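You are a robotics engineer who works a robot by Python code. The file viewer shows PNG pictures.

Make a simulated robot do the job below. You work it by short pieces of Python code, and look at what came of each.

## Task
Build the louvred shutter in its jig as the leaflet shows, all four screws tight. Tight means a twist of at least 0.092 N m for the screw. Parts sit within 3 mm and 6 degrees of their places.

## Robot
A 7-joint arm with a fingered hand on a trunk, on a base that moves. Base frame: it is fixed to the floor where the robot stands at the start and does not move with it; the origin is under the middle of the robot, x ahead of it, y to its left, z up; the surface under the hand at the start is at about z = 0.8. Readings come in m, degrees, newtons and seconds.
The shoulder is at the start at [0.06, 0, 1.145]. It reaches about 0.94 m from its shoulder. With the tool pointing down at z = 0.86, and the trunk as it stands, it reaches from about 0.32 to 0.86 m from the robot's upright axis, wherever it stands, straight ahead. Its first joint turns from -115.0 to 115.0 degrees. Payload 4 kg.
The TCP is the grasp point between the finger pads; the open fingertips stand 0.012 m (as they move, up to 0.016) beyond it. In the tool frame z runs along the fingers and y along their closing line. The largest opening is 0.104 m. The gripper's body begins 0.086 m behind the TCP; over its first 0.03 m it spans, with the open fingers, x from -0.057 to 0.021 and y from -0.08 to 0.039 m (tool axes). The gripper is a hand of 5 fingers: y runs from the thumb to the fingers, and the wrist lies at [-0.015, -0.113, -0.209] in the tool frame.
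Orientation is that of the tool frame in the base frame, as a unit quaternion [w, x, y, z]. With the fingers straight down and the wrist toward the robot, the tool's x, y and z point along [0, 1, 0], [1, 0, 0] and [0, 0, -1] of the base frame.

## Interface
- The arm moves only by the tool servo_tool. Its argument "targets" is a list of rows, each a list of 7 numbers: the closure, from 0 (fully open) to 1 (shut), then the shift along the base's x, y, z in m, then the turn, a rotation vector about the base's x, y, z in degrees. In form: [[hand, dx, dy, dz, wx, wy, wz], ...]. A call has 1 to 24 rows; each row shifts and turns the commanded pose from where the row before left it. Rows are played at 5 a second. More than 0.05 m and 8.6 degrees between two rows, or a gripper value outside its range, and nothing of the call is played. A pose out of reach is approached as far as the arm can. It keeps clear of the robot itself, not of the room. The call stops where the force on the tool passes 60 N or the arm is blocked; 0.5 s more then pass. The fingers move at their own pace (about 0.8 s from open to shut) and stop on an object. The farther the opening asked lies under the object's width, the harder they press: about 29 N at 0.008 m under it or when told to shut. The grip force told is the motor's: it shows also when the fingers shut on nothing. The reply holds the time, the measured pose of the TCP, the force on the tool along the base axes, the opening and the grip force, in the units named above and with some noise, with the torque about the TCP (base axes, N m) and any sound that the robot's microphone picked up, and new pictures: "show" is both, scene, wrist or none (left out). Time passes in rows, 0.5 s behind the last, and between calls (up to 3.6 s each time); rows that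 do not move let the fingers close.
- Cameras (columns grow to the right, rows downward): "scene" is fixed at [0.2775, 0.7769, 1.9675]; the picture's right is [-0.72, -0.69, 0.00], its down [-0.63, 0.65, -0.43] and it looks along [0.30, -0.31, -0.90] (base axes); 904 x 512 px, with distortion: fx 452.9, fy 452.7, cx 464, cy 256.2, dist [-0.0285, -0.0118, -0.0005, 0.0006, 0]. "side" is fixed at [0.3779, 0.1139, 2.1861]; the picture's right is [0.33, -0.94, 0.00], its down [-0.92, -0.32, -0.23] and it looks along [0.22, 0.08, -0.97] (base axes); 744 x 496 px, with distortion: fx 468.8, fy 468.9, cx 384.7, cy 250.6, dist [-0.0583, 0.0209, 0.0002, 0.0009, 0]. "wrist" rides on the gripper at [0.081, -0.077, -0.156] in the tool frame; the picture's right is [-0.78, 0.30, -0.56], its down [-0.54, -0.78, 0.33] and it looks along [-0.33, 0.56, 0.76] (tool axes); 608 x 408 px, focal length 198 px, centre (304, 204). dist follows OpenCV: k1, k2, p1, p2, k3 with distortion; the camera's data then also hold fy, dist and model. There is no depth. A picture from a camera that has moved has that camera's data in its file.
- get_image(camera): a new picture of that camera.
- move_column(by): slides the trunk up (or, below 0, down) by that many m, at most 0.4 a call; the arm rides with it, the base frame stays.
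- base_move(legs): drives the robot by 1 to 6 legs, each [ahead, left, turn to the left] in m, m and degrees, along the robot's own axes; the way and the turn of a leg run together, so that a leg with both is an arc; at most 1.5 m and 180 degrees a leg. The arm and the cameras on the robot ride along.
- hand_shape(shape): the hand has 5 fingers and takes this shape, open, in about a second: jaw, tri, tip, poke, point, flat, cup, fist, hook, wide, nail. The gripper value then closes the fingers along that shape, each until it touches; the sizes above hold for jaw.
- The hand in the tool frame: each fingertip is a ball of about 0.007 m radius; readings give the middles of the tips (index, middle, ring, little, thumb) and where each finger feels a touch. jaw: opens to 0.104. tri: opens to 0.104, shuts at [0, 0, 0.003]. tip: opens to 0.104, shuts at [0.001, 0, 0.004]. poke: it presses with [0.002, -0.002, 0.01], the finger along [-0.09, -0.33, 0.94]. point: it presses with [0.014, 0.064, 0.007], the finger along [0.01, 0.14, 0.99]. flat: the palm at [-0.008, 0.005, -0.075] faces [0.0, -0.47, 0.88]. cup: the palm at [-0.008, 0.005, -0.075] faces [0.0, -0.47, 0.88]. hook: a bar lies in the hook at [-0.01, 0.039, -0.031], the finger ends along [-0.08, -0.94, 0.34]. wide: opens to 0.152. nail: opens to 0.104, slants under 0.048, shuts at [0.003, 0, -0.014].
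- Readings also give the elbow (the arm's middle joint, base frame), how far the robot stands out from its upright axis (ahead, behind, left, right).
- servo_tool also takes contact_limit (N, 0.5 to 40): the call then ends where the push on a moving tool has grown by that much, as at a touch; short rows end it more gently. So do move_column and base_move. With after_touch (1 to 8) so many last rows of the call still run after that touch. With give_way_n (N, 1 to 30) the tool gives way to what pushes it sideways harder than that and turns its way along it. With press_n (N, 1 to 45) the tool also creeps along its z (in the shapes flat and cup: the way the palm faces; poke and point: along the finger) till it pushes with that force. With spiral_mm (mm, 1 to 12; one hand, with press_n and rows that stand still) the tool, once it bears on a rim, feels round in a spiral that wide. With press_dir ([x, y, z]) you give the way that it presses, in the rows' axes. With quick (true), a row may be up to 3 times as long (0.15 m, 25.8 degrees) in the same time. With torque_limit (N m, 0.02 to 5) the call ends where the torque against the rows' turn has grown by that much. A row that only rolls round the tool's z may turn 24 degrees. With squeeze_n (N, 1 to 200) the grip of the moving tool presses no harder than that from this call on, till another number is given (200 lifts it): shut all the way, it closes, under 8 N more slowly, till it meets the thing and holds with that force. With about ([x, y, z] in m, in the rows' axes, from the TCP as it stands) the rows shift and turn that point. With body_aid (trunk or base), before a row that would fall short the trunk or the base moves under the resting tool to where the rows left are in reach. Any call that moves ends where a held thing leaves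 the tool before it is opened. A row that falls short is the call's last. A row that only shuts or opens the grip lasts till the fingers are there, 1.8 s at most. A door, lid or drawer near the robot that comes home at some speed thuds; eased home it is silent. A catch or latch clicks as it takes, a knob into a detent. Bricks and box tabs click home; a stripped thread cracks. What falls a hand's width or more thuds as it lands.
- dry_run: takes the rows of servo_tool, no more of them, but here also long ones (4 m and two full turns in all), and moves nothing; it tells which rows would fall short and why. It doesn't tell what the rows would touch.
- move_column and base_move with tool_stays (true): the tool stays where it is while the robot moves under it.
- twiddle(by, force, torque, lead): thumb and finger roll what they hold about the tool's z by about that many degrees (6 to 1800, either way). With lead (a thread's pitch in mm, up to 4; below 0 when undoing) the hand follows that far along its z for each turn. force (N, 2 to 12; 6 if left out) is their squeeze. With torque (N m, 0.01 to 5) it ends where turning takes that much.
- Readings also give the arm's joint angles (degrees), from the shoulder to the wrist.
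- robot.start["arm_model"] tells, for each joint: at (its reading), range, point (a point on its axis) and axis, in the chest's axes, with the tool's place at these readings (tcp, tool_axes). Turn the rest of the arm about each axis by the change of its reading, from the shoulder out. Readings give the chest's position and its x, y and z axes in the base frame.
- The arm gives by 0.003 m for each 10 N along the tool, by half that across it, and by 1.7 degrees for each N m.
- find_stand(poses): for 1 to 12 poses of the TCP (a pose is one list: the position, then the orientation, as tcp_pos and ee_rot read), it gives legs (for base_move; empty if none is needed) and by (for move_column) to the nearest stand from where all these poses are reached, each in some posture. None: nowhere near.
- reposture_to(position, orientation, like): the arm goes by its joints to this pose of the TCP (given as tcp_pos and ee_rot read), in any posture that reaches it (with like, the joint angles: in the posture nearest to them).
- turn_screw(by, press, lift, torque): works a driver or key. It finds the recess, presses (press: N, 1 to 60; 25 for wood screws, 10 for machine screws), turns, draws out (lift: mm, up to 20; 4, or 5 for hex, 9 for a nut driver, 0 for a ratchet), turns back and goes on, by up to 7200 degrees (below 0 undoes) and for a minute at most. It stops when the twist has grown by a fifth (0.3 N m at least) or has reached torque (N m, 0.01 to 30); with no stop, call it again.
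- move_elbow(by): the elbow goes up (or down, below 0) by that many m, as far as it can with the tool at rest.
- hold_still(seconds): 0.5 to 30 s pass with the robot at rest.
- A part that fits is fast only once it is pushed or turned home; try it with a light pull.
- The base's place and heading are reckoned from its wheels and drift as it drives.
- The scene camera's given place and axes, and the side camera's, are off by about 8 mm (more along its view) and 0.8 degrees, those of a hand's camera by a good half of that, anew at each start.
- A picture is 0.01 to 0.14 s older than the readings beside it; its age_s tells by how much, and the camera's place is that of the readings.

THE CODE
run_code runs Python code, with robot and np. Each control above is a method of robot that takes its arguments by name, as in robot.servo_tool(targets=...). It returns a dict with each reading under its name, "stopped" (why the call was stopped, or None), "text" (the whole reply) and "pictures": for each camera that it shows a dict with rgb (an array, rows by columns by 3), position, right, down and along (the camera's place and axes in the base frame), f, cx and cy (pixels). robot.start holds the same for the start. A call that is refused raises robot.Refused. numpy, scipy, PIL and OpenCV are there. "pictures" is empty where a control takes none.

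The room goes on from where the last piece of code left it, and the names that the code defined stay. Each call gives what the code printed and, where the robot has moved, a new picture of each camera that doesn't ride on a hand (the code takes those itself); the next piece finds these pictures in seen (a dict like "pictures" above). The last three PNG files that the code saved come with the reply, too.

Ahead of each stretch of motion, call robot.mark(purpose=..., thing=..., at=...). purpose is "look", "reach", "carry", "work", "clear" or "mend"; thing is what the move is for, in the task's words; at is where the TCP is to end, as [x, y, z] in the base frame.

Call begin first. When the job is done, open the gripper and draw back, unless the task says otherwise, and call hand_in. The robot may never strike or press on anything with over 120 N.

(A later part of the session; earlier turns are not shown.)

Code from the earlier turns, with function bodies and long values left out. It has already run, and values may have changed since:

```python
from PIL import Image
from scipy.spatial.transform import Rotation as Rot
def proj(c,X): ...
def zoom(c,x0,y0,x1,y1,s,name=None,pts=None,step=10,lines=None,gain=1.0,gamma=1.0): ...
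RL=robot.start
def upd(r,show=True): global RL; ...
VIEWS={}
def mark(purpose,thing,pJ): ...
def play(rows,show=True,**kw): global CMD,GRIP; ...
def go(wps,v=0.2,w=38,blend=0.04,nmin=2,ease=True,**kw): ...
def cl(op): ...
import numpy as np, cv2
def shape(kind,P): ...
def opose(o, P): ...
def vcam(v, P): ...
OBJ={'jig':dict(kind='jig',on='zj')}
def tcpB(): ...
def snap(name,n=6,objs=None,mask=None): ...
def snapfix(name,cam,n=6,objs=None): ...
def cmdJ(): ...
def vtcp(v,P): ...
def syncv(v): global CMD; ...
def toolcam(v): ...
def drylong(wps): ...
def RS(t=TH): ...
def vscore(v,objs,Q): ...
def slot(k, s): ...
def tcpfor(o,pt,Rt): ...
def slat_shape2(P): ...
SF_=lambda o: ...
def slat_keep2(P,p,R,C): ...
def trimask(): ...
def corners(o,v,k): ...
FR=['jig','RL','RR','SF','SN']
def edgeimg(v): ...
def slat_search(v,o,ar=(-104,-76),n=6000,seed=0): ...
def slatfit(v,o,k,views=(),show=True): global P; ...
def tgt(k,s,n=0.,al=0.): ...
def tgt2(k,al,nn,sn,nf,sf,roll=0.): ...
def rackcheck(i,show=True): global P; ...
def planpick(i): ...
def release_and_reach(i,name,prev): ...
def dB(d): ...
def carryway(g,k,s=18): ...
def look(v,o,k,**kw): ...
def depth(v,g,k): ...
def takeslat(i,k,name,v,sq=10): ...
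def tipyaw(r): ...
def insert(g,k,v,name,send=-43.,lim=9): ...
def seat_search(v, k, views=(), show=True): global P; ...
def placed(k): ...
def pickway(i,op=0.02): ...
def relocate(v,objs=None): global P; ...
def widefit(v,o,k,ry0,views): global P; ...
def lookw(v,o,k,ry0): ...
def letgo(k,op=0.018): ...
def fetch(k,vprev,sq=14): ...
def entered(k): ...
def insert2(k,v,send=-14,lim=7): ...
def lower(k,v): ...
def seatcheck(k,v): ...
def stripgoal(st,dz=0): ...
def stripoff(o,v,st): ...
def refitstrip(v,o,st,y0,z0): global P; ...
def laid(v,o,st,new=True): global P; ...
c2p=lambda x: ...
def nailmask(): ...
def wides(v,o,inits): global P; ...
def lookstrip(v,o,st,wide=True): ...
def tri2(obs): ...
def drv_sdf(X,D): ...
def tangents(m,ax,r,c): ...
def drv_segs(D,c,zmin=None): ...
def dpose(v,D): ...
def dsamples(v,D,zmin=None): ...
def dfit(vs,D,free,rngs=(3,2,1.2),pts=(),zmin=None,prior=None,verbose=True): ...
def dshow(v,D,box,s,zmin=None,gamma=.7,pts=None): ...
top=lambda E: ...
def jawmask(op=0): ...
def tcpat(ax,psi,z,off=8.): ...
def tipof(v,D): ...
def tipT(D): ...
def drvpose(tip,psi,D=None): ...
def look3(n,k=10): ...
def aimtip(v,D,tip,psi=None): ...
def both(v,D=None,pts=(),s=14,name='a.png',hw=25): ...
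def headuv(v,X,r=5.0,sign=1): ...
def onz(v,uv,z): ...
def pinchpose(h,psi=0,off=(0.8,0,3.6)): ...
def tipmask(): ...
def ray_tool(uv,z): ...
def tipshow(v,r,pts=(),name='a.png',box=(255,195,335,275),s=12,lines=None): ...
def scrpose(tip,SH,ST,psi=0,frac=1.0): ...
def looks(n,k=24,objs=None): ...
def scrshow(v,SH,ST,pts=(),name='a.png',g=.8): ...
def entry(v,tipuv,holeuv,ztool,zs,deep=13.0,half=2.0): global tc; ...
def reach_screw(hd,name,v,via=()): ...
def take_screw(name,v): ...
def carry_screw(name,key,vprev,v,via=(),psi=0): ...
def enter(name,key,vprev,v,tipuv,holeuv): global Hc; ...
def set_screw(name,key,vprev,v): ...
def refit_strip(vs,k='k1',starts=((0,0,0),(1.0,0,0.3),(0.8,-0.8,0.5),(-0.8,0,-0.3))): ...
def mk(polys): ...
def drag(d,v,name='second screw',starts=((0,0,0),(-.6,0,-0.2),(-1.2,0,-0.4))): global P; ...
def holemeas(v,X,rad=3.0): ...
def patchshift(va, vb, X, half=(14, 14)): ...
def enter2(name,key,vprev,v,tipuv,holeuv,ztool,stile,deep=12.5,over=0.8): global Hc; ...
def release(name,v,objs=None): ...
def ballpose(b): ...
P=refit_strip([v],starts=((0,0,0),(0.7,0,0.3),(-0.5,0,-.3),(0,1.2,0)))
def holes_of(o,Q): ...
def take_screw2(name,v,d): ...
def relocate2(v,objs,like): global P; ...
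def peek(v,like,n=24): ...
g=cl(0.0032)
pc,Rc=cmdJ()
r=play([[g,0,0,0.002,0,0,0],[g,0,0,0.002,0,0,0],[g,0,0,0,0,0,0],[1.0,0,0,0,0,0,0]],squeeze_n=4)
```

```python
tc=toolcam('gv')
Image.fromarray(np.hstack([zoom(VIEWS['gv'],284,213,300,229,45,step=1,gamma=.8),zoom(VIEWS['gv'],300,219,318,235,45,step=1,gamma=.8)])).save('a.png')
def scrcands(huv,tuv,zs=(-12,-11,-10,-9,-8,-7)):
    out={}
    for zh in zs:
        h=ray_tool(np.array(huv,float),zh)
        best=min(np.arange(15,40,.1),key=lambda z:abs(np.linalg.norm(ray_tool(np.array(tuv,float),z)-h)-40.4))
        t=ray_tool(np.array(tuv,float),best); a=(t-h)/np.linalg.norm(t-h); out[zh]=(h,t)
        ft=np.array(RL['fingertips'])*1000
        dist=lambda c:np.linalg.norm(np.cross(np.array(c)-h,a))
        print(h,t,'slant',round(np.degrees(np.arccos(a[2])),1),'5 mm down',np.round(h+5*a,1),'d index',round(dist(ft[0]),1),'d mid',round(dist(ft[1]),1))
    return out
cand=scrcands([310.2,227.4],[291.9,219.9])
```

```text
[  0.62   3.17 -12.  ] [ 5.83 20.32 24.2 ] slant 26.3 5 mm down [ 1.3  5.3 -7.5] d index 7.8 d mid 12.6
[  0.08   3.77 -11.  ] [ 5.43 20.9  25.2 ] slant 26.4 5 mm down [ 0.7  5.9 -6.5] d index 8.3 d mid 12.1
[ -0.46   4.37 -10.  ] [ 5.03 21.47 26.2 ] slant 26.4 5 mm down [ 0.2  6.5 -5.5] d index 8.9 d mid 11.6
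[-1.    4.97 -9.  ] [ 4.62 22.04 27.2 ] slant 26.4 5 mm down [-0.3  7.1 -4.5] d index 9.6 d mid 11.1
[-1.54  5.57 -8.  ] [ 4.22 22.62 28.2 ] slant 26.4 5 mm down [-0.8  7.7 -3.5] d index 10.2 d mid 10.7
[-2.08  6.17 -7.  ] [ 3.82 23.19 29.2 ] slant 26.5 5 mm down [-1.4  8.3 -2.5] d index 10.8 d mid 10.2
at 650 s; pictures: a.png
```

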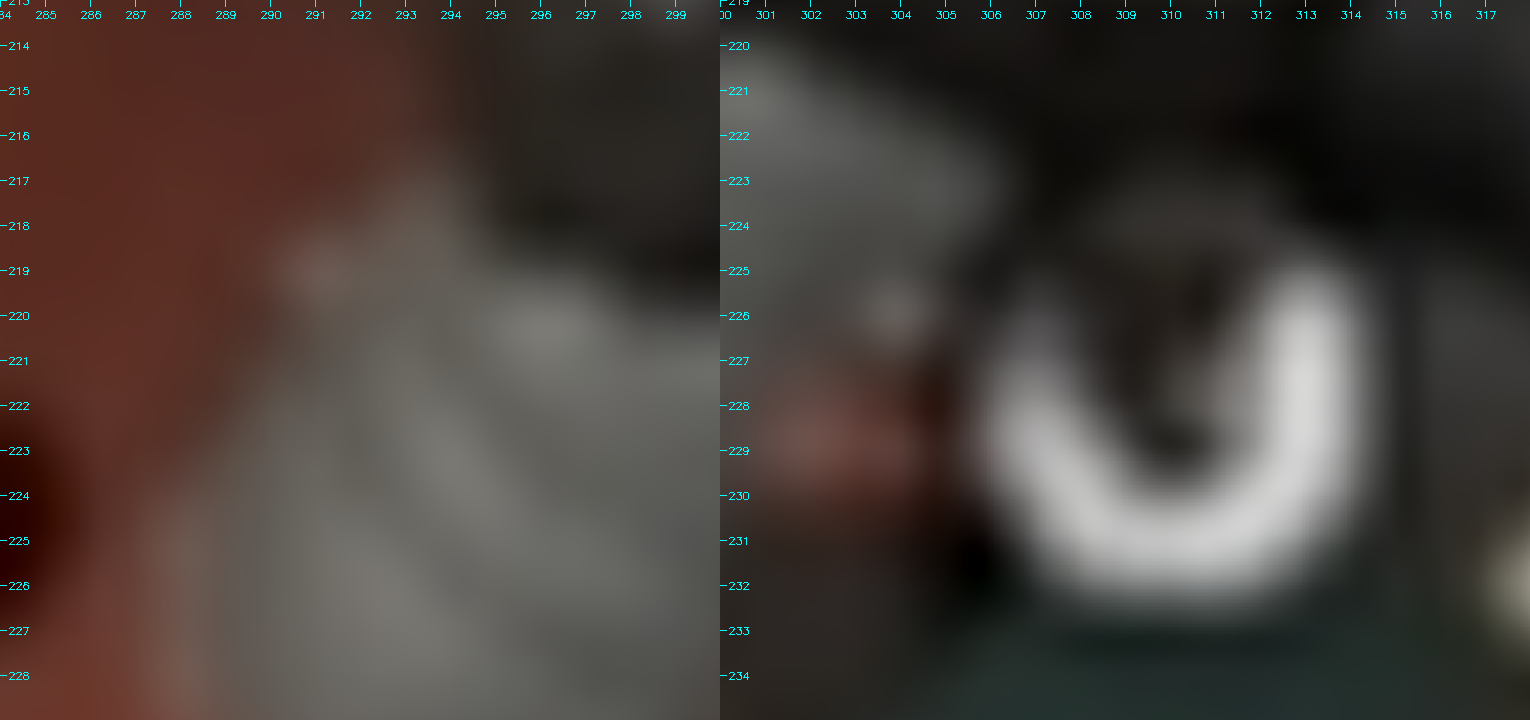

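```python
SH=ray_tool(np.array([310.3,227.5]),-9.3); ST=ray_tool(np.array([291.8,219.8]),26.9); print(SH,ST,np.linalg.norm(ST-SH))
syncv('gv'); pt,Rt=vtcp('gv',P); print('tip now',np.round(pt+Rt@ST,1))
Hc=np.array([97.5,174.2,853.4])
psi=8
p2,R2=scrpose(Hc,SH,ST,psi); cam=p2*1000+R2@tc['position']; ray=Hc-cam; ray/=-ray[2]; print('ray',ray)
p2,R2=scrpose(Hc-4.5*ray,SH,ST,psi)
t=drylong([(p2,R2),(p2-[0,0,0.022],R2)])['text']; print(t[:200])
if t.startswith('every'):
    mark('mend','third screw',p2)
    pc,Rc=cmdJ(); Rm=Rot.from_rotvec(0.5*Rot.from_matrix(R2@Rc.T).as_rotvec()).as_matrix()@Rc
    tm=0.5*(pt+Rt@ST+Hc-4.5*ray)+[0,0,1.5]
    r=go([((tm-Rm@ST)/1000,Rm,1.0),(p2,R2,1.0)],v=0.03,w=14,blend=0.002); print(r['fingertips'],r.get('touch'))
    peek('gw','gv')
```

```text
[-0.97  4.75 -9.3 ] [ 4.9  21.91 26.9 ] 40.48904172736125
   seen-cmd [1.18 0.66 1.57] [-0.01  0.06 -0.09]
tip now [105.  173.7 862.1]
ray [ 0.17218952 -0.49950908 -1.        ]
every row is in reach
fingertips at the last pose, as now bent (base frame): [[0.674, 0.44, 0.864], [0.674, 0.423, 0.867], [0.691, 0.416, 0.929], [0.693, 0.406, 0.936], [0.667, 0.432, 0.869]]
t 652.1 stop None p [0.6722, 0.4322, 0.8912] F [0.0, 0.4, -0.5] T [0.01, -0.03, -0.02] op 0.0 gf 4.1 q [-54.7, 70.6, -61.7, 79.7, -119.1, -53.3, 155.9]
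   {"joints allow a turn about the tool's z of": [10.0, -110.0]}
   J [ 88.6 172.3 892.6] rot(z,y,x) [ 10.75  23.35 -12.88] true-cmd [ 0.1 -2.8  0.6] [-0.08 -0.17  0.11]
[[0.0094, 0.0036, 0.0037], [-0.0088, 0.004, 0.0035], [-0.026, -0.0056, -0.0614], [-0.0355, -0.0067, -0.0681], [0.0005, -0.0038, 0.0026]] None
    [(574, [-0.2, 2.5, -0.9]), (574, [-0.2, 2.5, -0.9]), (574, [-0.2, 2.5, -1.0]), (574, [-0.2, 2.5, -0.9]), (574, [-0.2, 2.5, -1.0])]
   tcp [ 88.71 174.68 891.7 ]
hole uv [[291.5 219.8]]
at 652 s; pictures: scene, side, a.png
```

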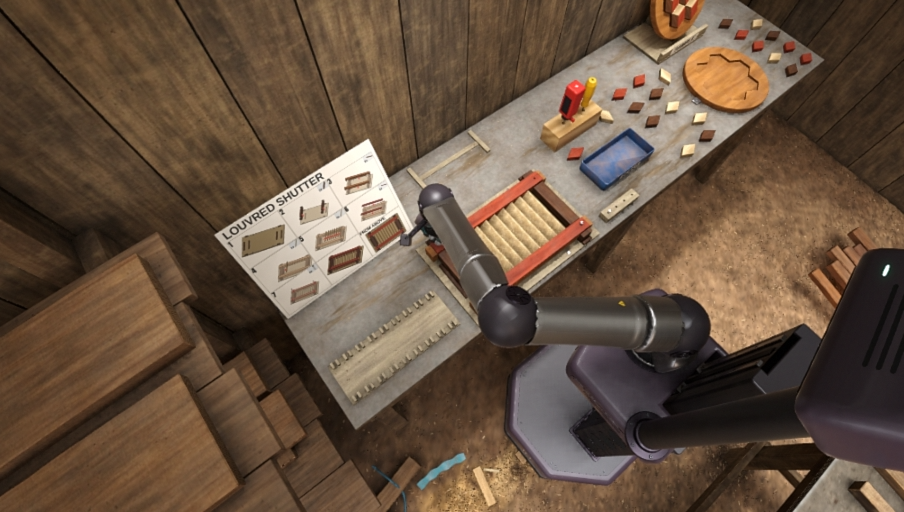

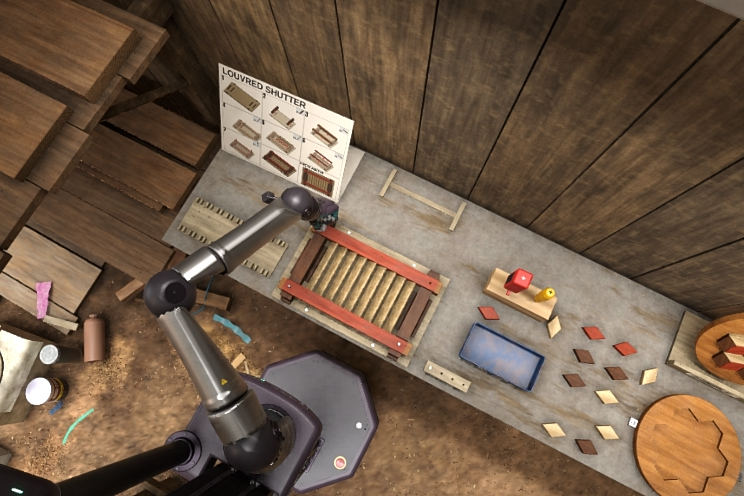

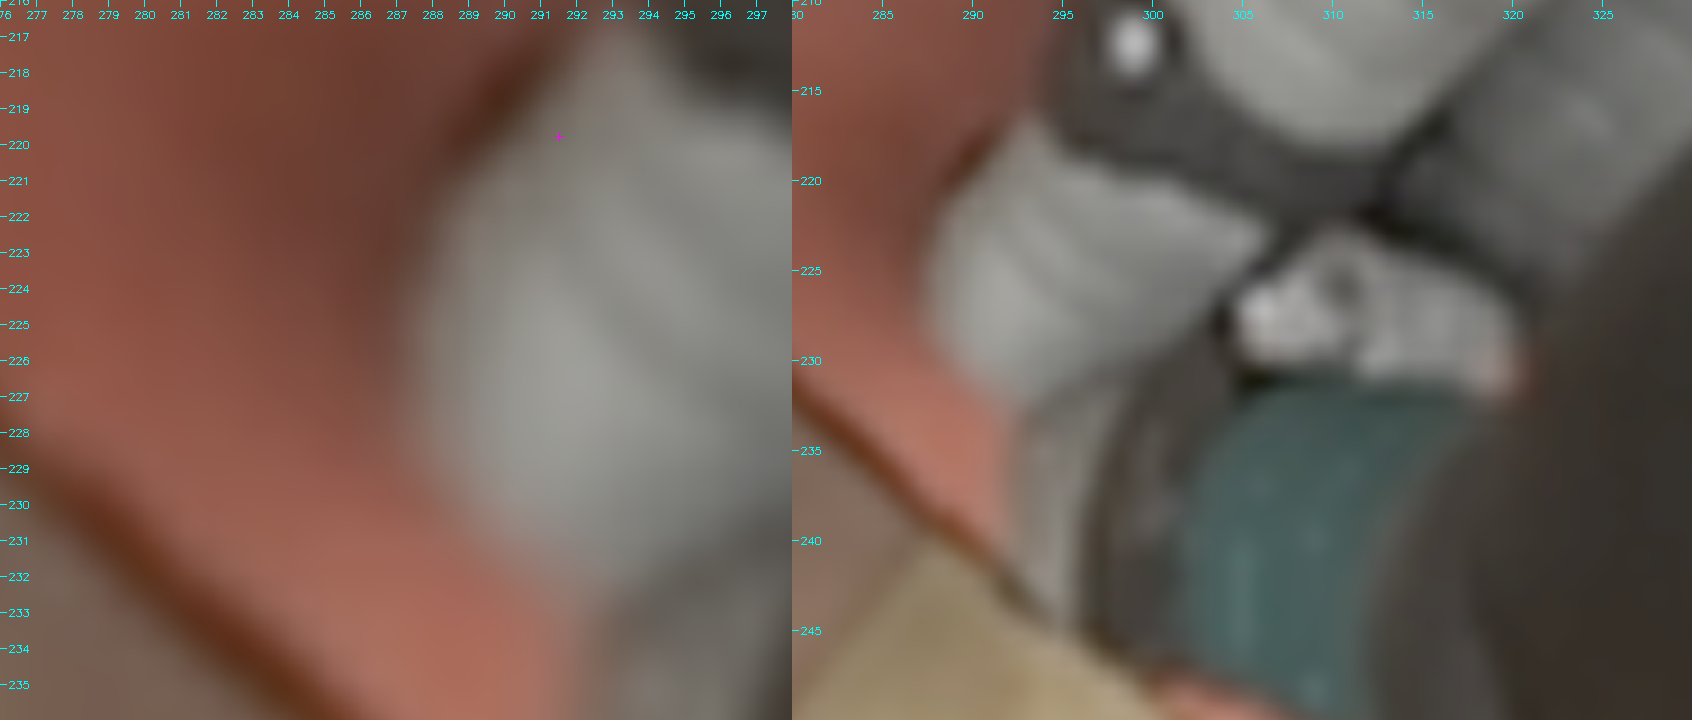

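```python
s=snapfix('gwS','scene',40); s['tcpview']='gw'; d=snapfix('gwD','side',40); d['tcpview']='gw'
snap('gx',40,mask=tipmask())
for k in 'x y z rx ry rz'.split(): P['vgx.'+k]=P['vgw.'+k]
pt,Rt=vtcp('gw',P); X=np.array([pt+Rt@ST,pt+Rt@SH,Hc]); ims=[]
for v in('gwS','gwD'):
    cs=vcam(v,P); u=np.round(proj(cs,X[:1])[0]); ims.append(zoom(VIEWS[v],u[0]-12,u[1]-14,u[0]+12,u[1]+10,30,step=2,gamma=.7,pts=proj(cs,X)))
Image.fromarray(np.hstack(ims)).save('a.png')
Image.fromarray(np.hstack([zoom(VIEWS[v],284,210,318,236,24,step=2,gamma=.7) for v in('gv','gx')])).save('b.png')
```

```text
at 652 s; pictures: a.png, b.png
```

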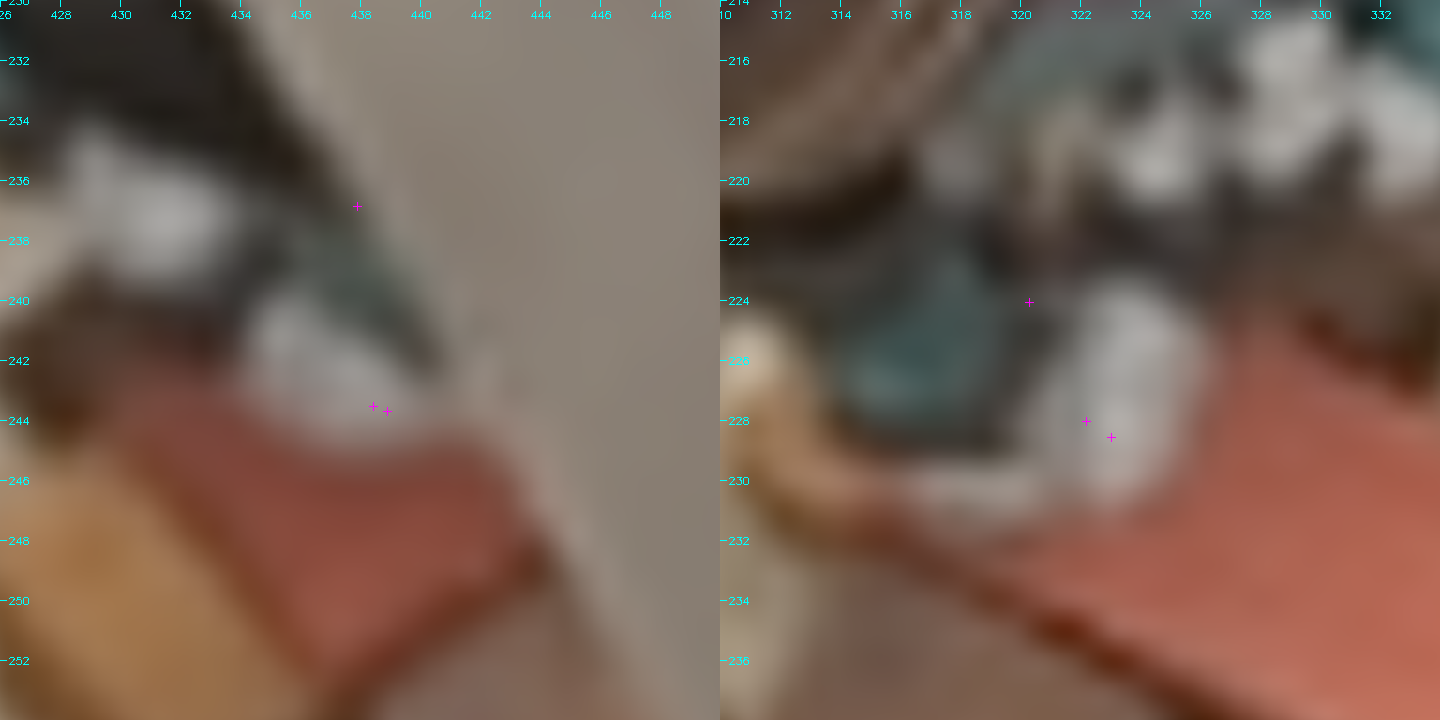

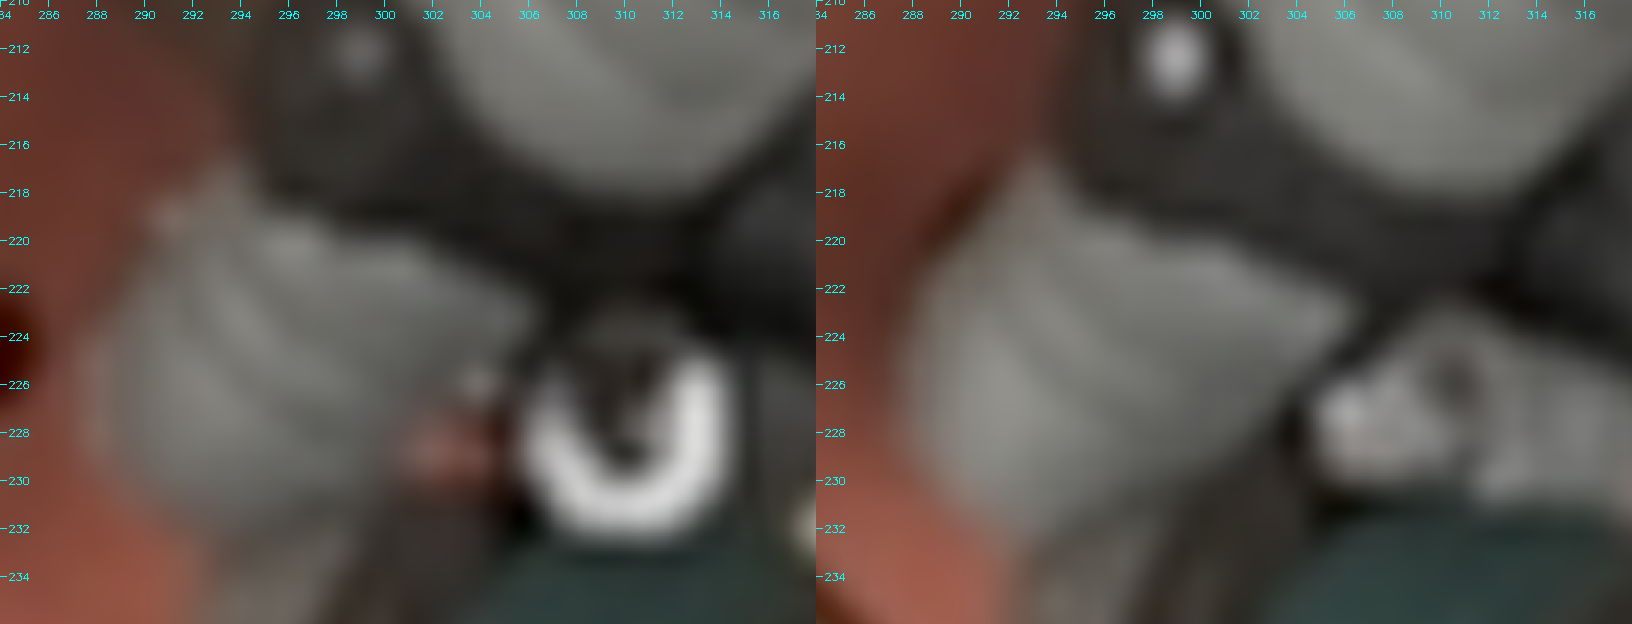

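```python
sh=shape('jig',P); print(type(sh),[type(x) for x in sh])
try:
    for b in sh[0]: print(b)
except Exception as e: print(e)
print(opose('jig',P))
print({k:round(v,1) for k,v in P.items() if k.startswith('j')})
```

```text
09 205.63305639   0.        ]
 [-60.17051409 205.63305639   0.        ]]
[[-60.17051409 205.63305639   8.35696088]
 [-60.17051409 194.80494392   8.35696088]]
[[-60.17051409 205.63305639   0.        ]
 [-60.17051409 205.63305639   8.35696088]]
[[-60.17051409 205.63305639   0.        ]
 [-60.17051409 194.80494392   0.        ]]
[[131.05563322 159.60835545   8.35696088]
 [141.8837457  159.60835545   8.35696088]]
[[131.05563322 159.60835545   0.        ]
 [131.05563322 159.60835545   8.35696088]]
[[131.05563322 159.60835545   0.        ]
 [141.8837457  159.60835545   0.        ]]
[[141.8837457  159.60835545   8.35696088]
 [141.8837457  190.99824531   8.35696088]]
[[141.8837457  159.60835545   0.        ]
 [141.8837457  159.60835545   8.35696088]]
[[141.8837457  159.60835545   0.        ]
 [141.8837457  190.99824531   0.        ]]
[[141.8837457  190.99824531   8.35696088]
 [131.05563322 190.99824531   8.35696088]]
[[141.8837457  190.99824531   0.        ]
 [141.8837457  190.99824531   8.35696088]]
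[[141.8837457  190.99824531   0.        ]
 [131.05563322 190.99824531   0.        ]]
[[131.05563322 190.99824531   8.35696088]
 [131.05563322 159.60835545   8.35696088]]
[[131.05563322 190.99824531   0.        ]
 [131.05563322 190.99824531   8.35696088]]
[[131.05563322 190.99824531   0.        ]
 [131.05563322 159.60835545   0.        ]]
[[-60.17051409 144.97354437   8.35696088]
 [ 60.17051409 144.97354437   8.35696088]]
[[-60.17051409 144.97354437   0.        ]
 [-60.17051409 144.97354437   8.35696088]]
[[-60.17051409 144.97354437   0.        ]
 [ 60.17051409 144.97354437   0.        ]]
[[ 60.17051409 144.97354437   8.35696088]
 [ 60.17051409 155.80165685   8.35696088]]
[[ 60.17051409 144.97354437   0.        ]
 [ 60.17051409 144.97354437   8.35696088]]
[[ 60.17051409 144.97354437   0.        ]
 [ 60.17051409 155.80165685   0.        ]]
[[ 60.17051409 155.80165685   8.35696088]
 [-60.17051409 155.80165685   8.35696088]]
[[ 60.17051409 155.80165685   0.        ]
 [ 60.17051409 155.80165685   8.35696088]]
[[ 60.17051409 155.80165685   0.        ]
 [-60.17051409 155.80165685   0.        ]]
[[-60.17051409 155.80165685   8.35696088]
 [-60.17051409 144.97354437   8.35696088]]
[[-60.17051409 155.80165685   0.        ]
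 [-60.17051409 155.80165685   8.35696088]]
[[-60.17051409 155.80165685   0.        ]
 [-60.17051409 144.97354437   0.        ]]
[[-141.8837457   159.60835545    8.35696088]
 [-131.05563322  159.60835545    8.35696088]]
[[-141.8837457   159.60835545    0.        ]
 [-141.8837457   159.60835545    8.35696088]]
[[-141.8837457   159.60835545    0.        ]
 [-131.05563322  159.60835545    0.        ]]
[[-131.05563322  159.60835545    8.35696088]
 [-131.05563322  190.99824531    8.35696088]]
[[-131.05563322  159.60835545    0.        ]
 [-131.05563322  159.60835545    8.35696088]]
[[-131.05563322  159.60835545    0.        ]
 [-131.05563322  190.99824531    0.        ]]
[[-131.05563322  190.99824531    8.35696088]
 [-141.8837457   190.99824531    8.35696088]]
[[-131.05563322  190.99824531    0.        ]
 [-131.05563322  190.99824531    8.35696088]]
[[-131.05563322  190.99824531    0.        ]
 [-141.8837457   190.99824531    0.        ]]
[[-141.8837457   190.99824531    8.35696088]
 [-141.8837457   159.60835545    8.35696088]]
[[-141.8837457   190.99824531    0.        ]
 [-141.8837457   190.99824531    8.35696088]]
[[-141.8837457   190.99824531    0.        ]
 [-141.8837457   159.60835545    0.        ]]
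[[ -60.17051409 -155.80165685    8.35696088]
 [  60.17051409 -155.80165685    8.35696088]]
[[ -60.17051409 -155.80165685    0.        ]
 [ -60.17051409 -155.80165685    8.35696088]]
[[ -60.17051409 -155.80165685    0.        ]
 [  60.17051409 -155.80165685    0.        ]]
[[  60.17051409 -155.80165685    8.35696088]
 [  60.17051409 -144.97354437    8.35696088]]
[[  60.17051409 -155.80165685    0.        ]
 [  60.17051409 -155.80165685    8.35696088]]
[[  60.17051409 -155.80165685    0.        ]
 [  60.17051409 -144.97354437    0.        ]]
[[  60.17051409 -144.97354437    8.35696088]
 [ -60.17051409 -144.97354437    8.35696088]]
[[  60.17051409 -144.97354437    0.        ]
 [  60.17051409 -144.97354437    8.35696088]]
[[  60.17051409 -144.97354437    0.        ]
 [ -60.17051409 -144.97354437    0.        ]]
[[ -60.17051409 -144.97354437    8.35696088]
 [ -60.17051409 -155.80165685    8.35696088]]
[[ -60.17051409 -144.97354437    0.        ]
 [ -60.17051409 -144.97354437    8.35696088]]
[[ -60.17051409 -144.97354437    0.        ]
 [ -60.17051409 -155.80165685    0.        ]]
[[ 131.05563322 -190.99824531    8.35696088]
 [ 141.8837457  -190.99824531    8.35696088]]
[[ 131.05563322 -190.99824531    0.        ]
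 [ 131.05563322 -190.99824531    8.35696088]]
[[ 131.05563322 -190.99824531    0.        ]
 [ 141.8837457  -190.99824531    0.        ]]
[[ 141.8837457  -190.99824531    8.35696088]
 [ 141.8837457  -159.60835545    8.35696088]]
[[ 141.8837457  -190.99824531    0.        ]
 [ 141.8837457  -190.99824531    8.35696088]]
[[ 141.8837457  -190.99824531    0.        ]
 [ 141.8837457  -159.60835545    0.        ]]
[[ 141.8837457  -159.60835545    8.35696088]
 [ 131.05563322 -159.60835545    8.35696088]]
[[ 141.8837457  -159.60835545    0.        ]
 [ 141.8837457  -159.60835545    8.35696088]]
[[ 141.8837457  -159.60835545    0.        ]
 [ 131.05563322 -159.60835545    0.        ]]
[[ 131.05563322 -159.60835545    8.35696088]
 [ 131.05563322 -190.99824531    8.35696088]]
[[ 131.05563322 -159.60835545    0.        ]
 [ 131.05563322 -159.60835545    8.35696088]]
[[ 131.05563322 -159.60835545    0.        ]
 [ 131.05563322 -190.99824531    0.        ]]
[[ -60.17051409 -205.63305639    8.35696088]
 [  60.17051409 -205.63305639    8.35696088]]
[[ -60.17051409 -205.63305639    0.        ]
 [ -60.17051409 -205.63305639    8.35696088]]
[[ -60.17051409 -205.63305639    0.        ]
 [  60.17051409 -205.63305639    0.        ]]
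[[  60.17051409 -205.63305639    8.35696088]
 [  60.17051409 -194.80494392    8.35696088]]
[[  60.17051409 -205.63305639    0.        ]
 [  60.17051409 -205.63305639    8.35696088]]
[[  60.17051409 -205.63305639    0.        ]
 [  60.17051409 -194.80494392    0.        ]]
[[  60.17051409 -194.80494392    8.35696088]
 [ -60.17051409 -194.80494392    8.35696088]]
[[  60.17051409 -194.80494392    0.        ]
 [  60.17051409 -194.80494392    8.35696088]]
[[  60.17051409 -194.80494392    0.        ]
 [ -60.17051409 -194.80494392    0.        ]]
[[ -60.17051409 -194.80494392    8.35696088]
 [ -60.17051409 -205.63305639    8.35696088]]
[[ -60.17051409 -194.80494392    0.        ]
 [ -60.17051409 -194.80494392    8.35696088]]
[[ -60.17051409 -194.80494392    0.        ]
 [ -60.17051409 -205.63305639    0.        ]]
[[-141.8837457  -190.99824531    8.35696088]
 [-131.05563322 -190.99824531    8.35696088]]
[[-141.8837457  -190.99824531    0.        ]
 [-141.8837457  -190.99824531    8.35696088]]
[[-141.8837457  -190.99824531    0.        ]
 [-131.05563322 -190.99824531    0.        ]]
[[-131.05563322 -190.99824531    8.35696088]
 [-131.05563322 -159.60835545    8.35696088]]
[[-131.05563322 -190.99824531    0.        ]
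 [-131.05563322 -190.99824531    8.35696088]]
[[-131.05563322 -190.99824531    0.        ]
 [-131.05563322 -159.60835545    0.        ]]
[[-131.05563322 -159.60835545    8.35696088]
 [-141.8837457  -159.60835545    8.35696088]]
[[-131.05563322 -159.60835545    0.        ]
 [-131.05563322 -159.60835545    8.35696088]]
[[-131.05563322 -159.60835545    0.        ]
 [-141.8837457  -159.60835545    0.        ]]
[[-141.8837457  -159.60835545    8.35696088]
 [-141.8837457  -190.99824531    8.35696088]]
[[-141.8837457  -159.60835545    0.        ]
 [-141.8837457  -159.60835545    8.35696088]]
[[-141.8837457  -159.60835545    0.        ]
 [-141.8837457  -190.99824531    0.        ]]
(array([  0.        ,   0.        , 810.60105234]), array([[1., 0., 0.],
       [0., 1., 0.],
       [0., 0., 1.]]))
{'jw': 142.7, 'jl': 225.2, 'jsx': 132.3, 'jsy': 110.1}
at 652 s; pictures: none, as the robot has not moved
```

```python
E=np.array(sh[0]).reshape(-1,3)+[0,0,810.6]
m=(E[:,0]>70)&(E[:,0]<125)&(E[:,1]>190)&(E[:,1]<224)
print(np.unique(np.round(E[m],1),axis=0))
for o in('RL','SF','k1'):
    p,R=opose(o,P); E2=np.array(shape(OBJ[o]['kind'],P)[0]).reshape(-1,3)@R.T+p; print(o,np.round(E2.min(0),1),np.round(E2.max(0),1))
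```

```text
[]
RL [-129.6  157.4  810.7] [130.7 193.8 845.5]
SF [  80.1 -209.7  811. ] [115.7 210.4 845.6]
k1 [  79.8 -195.2  846.6] [114.9 194.8 853.4]
at 652 s; pictures: none, as the robot has not moved
```

```python
SH=np.array([-1.5,5.5,-9.5]); ST=np.array([4,11,30.5]); psi=8
pc,Rc=cmdJ()
pa,Ra=scrpose(np.array([58,203,864.]),SH,ST,psi); pb,_=scrpose(np.array([58,203,839.]),SH,ST,psi); pe,_=scrpose(np.array([78.2,203,839.]),SH,ST,psi)
t=drylong([(pa,Ra),(pb,Ra),(pe,Ra)])['text']; print(t[:220])
if t.startswith('every'):
    mark('mend','third screw',pe)
    r=go([(pc+[-0.004,0.003,0.006],Rc,1.0),(pa,Ra,1.0),(pb,Ra,1.0)],v=0.06,w=22,blend=0.006); print(r['fingertips'],r.get('touch'))
    snap('gy',20,mask=tipmask()); relocate2('gy',FR+['k1','k2'],'gw'); syncv('gy')
    pt,Rt=vtcp('gy',P); X=np.array([pt+Rt@ST,pt+Rt@SH])
    Image.fromarray(zoom(VIEWS['gy'],265,195,335,255,16,step=5,gamma=.55,pts=proj(vcam('gy',P),X))).save('a.png')
```

```text
every row is in reach
fingertips at the last pose, as now bent (base frame): [[0.662, 0.47, 0.866], [0.662, 0.452, 0.868], [0.661, 0.445, 0.937], [0.662, 0.435, 0.944], [0.654, 0.461, 0.869]]
t 654.3 stop None p [0.6389, 0.4641, 0.8705] F [0.3, -0.4, -0.6] T [0.03, 0.01, 0.02] op 0.0 gf 3.8 q [-65.3, 63.3, -54.0, 100.2, -100.7, -24.5, 139.8]
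   {"joints allow a turn about the tool's z of": [10.0, -360.0]}
   J [ 50.9 199.1 872.1] rot(z,y,x) [ 8.48  6.7  -9.02] true-cmd [-0.4 -3.2  1.2] [-0.19  0.1  -0.04]
[[0.0094, 0.0036, 0.0037], [-0.0088, 0.004, 0.0035], [-0.026, -0.0056, -0.0614], [-0.0355, -0.0067, -0.0681], [0.0005, -0.0038, 0.0026]] None
    [(466, [-0.5, 3.1, -0.5]), (466, [-0.5, 3.1, -0.5]), (467, [-0.5, 3.1, -0.5]), (466, [-0.5, 3.1, -0.5]), (466, [-0.5, 3.1, -0.5])]
   tcp [ 50.59 202.2  871.72]
   seen-cmd [-0.69 -0.11  0.75] [-0.23  0.08  0.02]
at 654 s; pictures: scene, side, a.png
```

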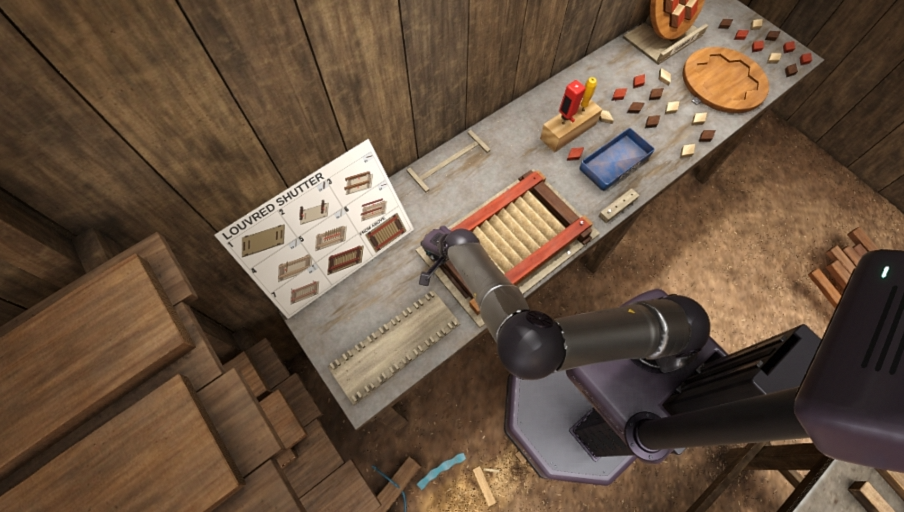

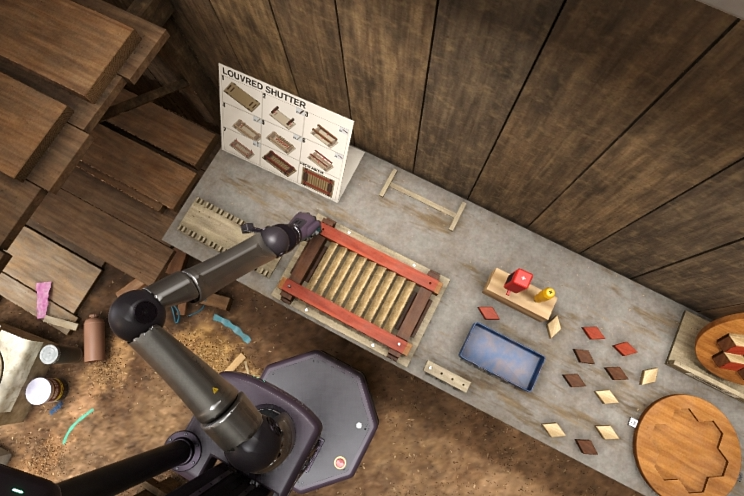

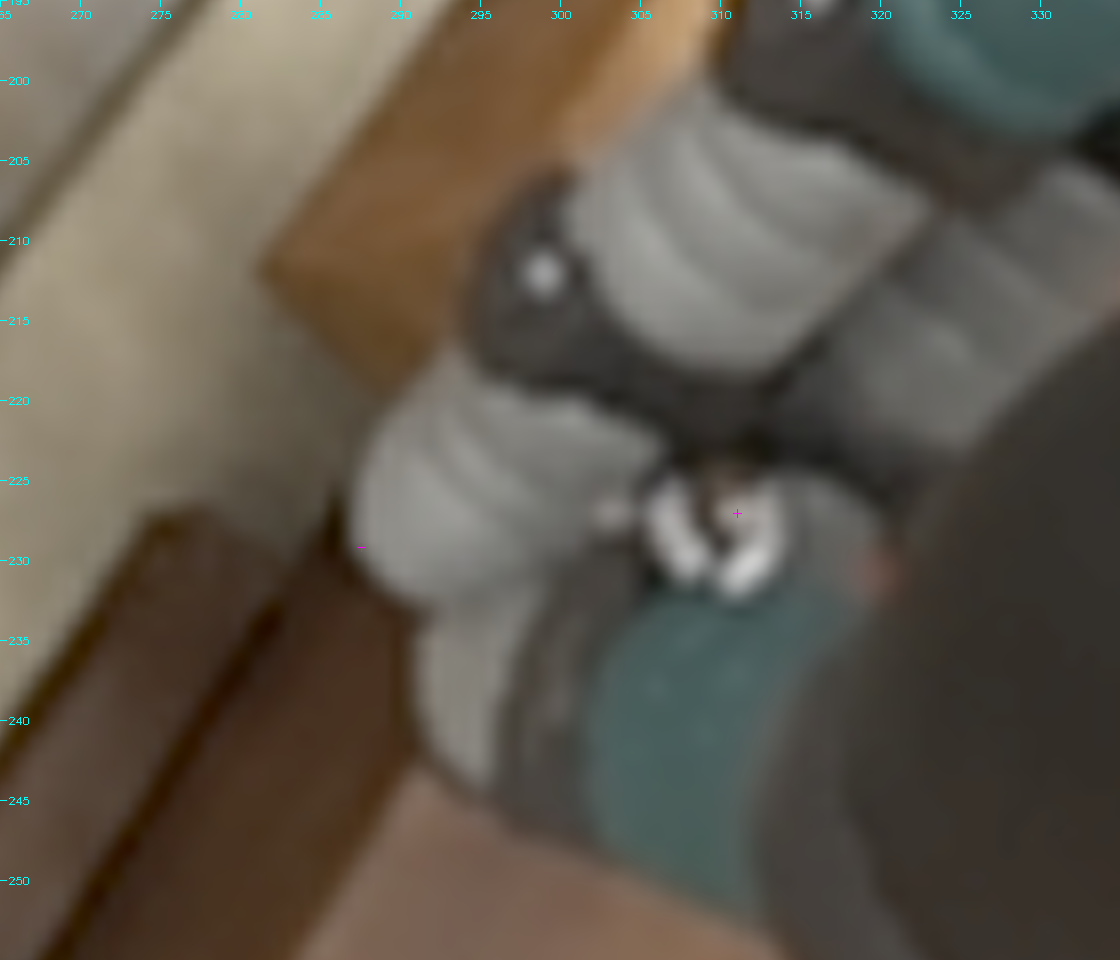

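```python
mark('mend','third screw',pe)
r=go([(pe,Ra,1.0)],v=0.025); print(r['fingertips'],r.get('touch'))
snap('gz',24,mask=tipmask()); relocate2('gz',FR+['k1','k2'],'gy')
pt,Rt=vtcp('gz',P); X=np.array([pt+Rt@ST,pt+Rt@SH]); print(np.round(X,1))
Image.fromarray(zoom(VIEWS['gz'],275,210,325,250,24,step=2,gamma=.55,pts=proj(vcam('gz',P),X))).save('a.png')
```

```text
t 655.8 stop None p [0.6601, 0.4607, 0.8708] F [0.3, 0.3, 0.2] T [0.02, -0.01, -0.03] op 0.0 gf 3.9 q [-63.2, 65.4, -54.8, 96.3, -102.2, -26.6, 141.9]
   {"joints allow a turn about the tool's z of": [10.0, -160.0]}
   J [ 73.1 199.5 871.9] rot(z,y,x) [ 8.57  6.61 -8.93] true-cmd [ 1.6 -2.9  0.9] [-0.1   0.02  0.05]
[[0.0094, 0.0036, 0.0037], [-0.0088, 0.004, 0.0035], [-0.026, -0.0056, -0.0614], [-0.0355, -0.0067, -0.0681], [0.0005, -0.0038, 0.0026]] None
    [(446, [-1.9, 2.9, -1.5]), (446, [-1.9, 2.9, -1.5]), (446, [-1.9, 2.9, -1.5]), (445, [-1.9, 2.9, -1.5]), (445, [-1.9, 2.9, -1.5])]
   tcp [ 71.01 202.15 870.42]
[[ 77.7 202.8 838.4]
 [ 77.7 202.9 879.2]]
at 656 s; pictures: scene, side, a.png
```

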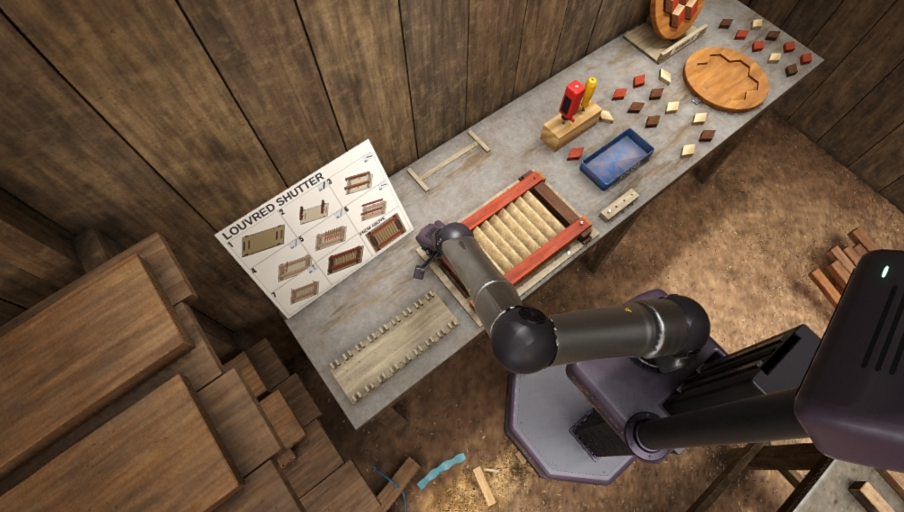

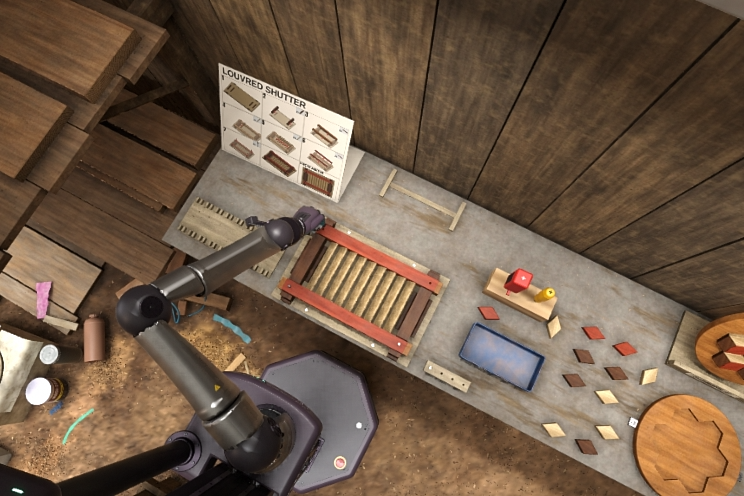

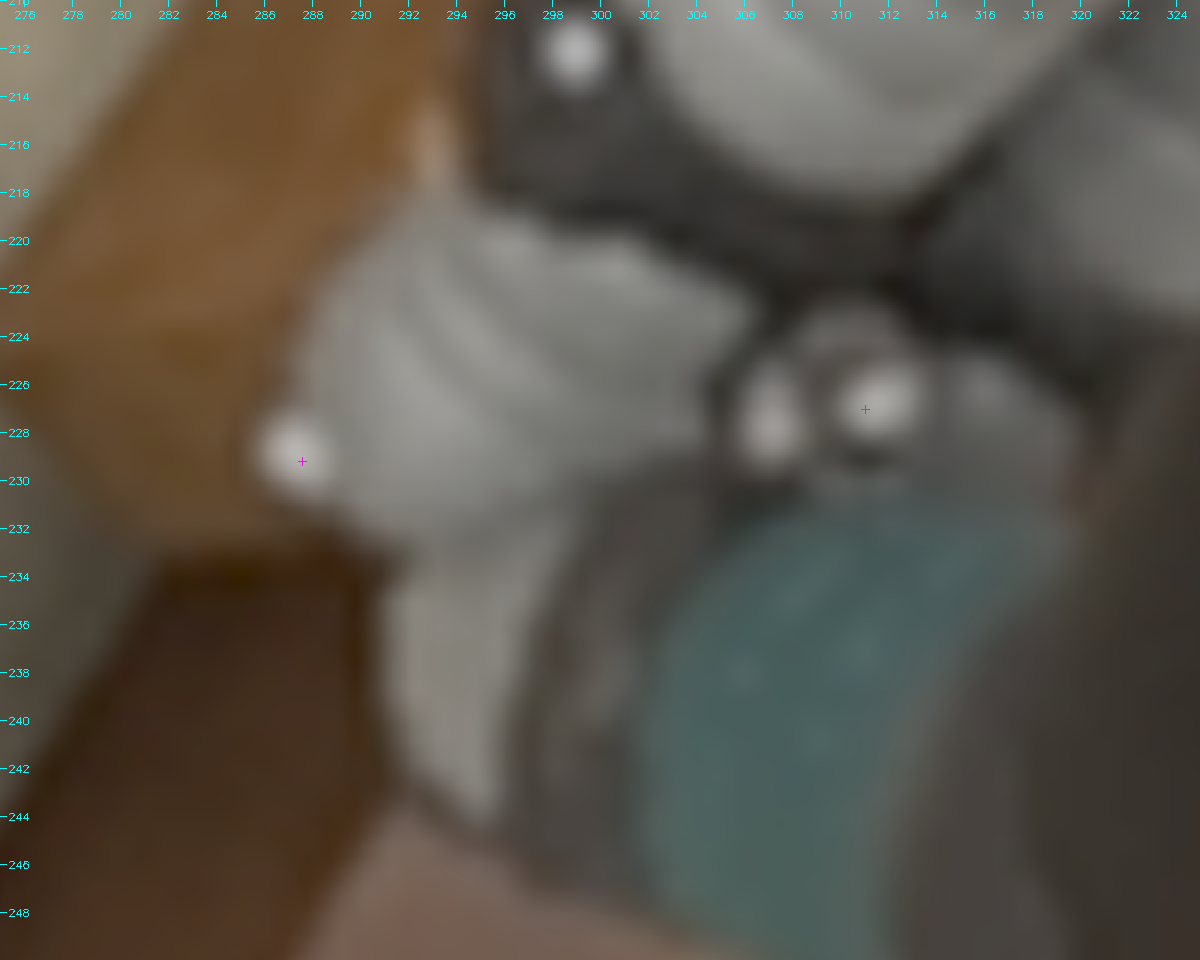

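```python
syncv('gz'); tc=toolcam('gz'); ST=ray_tool(np.array([287.4,229.1]),31.0); SH=ray_tool(np.array([310.7,226.8]),-8.8); print(SH,ST,np.linalg.norm(ST-SH))
pc,Rc=cmdJ(); p2,R2=scrpose(Hc,SH,ST,psi); cam=p2*1000+R2@tc['position']; ray=Hc-cam; ray/=-ray[2]; print('ray',ray)
p2,R2=scrpose(Hc-5.5*ray,SH,ST,psi)
mark('carry','third screw',p2)
r=go([(pc+[-0.004,0,0.002],Rc,1.0),(pc+[-0.004,0,0.023],Rc,1.0),(p2+[-0.002,0.003,0.004],R2,1.0),(p2,R2,1.0)],v=0.05,blend=0.003); print(r['fingertips'],r.get('touch'))
def peek(v,like,n=24):
    snap(v,n,mask=tipmask()); relocate2(v,FR+['k1','k2'],like); cw=vcam(v,P); print('hole uv',np.round(proj(cw,Hc[None]),1))
    Image.fromarray(np.hstack([zoom(VIEWS[v],277,219,299,239,36,step=1,gamma=.6,pts=proj(cw,Hc[None])),zoom(VIEWS[v],280,210,330,250,18,step=5,gamma=.55)])).save('a.png')
peek('ha','gz')
```

```text
seen-cmd [-0.48 -0.16 -0.55] [-0.15  0.05  0.02]
[-1.43  5.95 -8.8 ] [ 4.04 11.26 31.  ] 40.5235363708549
ray [ 0.44554413 -0.47766998 -1.        ]
t 657.8 stop None p [0.6732, 0.4333, 0.8914] F [-0.2, 0.6, 0.2] T [0.0, 0.01, -0.02] op 0.0 gf 4.1 q [-59.6, 63.2, -56.0, 95.7, -102.4, -28.5, 138.1]
   {"joints allow a turn about the tool's z of": [20.0, -150.0]}
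   J [ 90.1 174.5 892. ] rot(z,y,x) [ 8.51  6.44 -8.6 ] true-cmd [ 2.  -1.7  0.6] [0.19 0.07 0.01]
[[0.0094, 0.0036, 0.0037], [-0.0088, 0.004, 0.0035], [-0.026, -0.0056, -0.0614], [-0.0355, -0.0067, -0.0681], [0.0005, -0.0038, 0.0026]] None
    [(422, [-0.4, 2.1, -0.8]), (423, [-0.4, 2.1, -0.8]), (422, [-0.4, 2.1, -0.8]), (422, [-0.4, 2.1, -0.8]), (422, [-0.4, 2.1, -0.8])]
   tcp [ 89.64 176.44 891.26]
hole uv [[287.  230.4]]
at 658 s; pictures: scene, side, a.png
```

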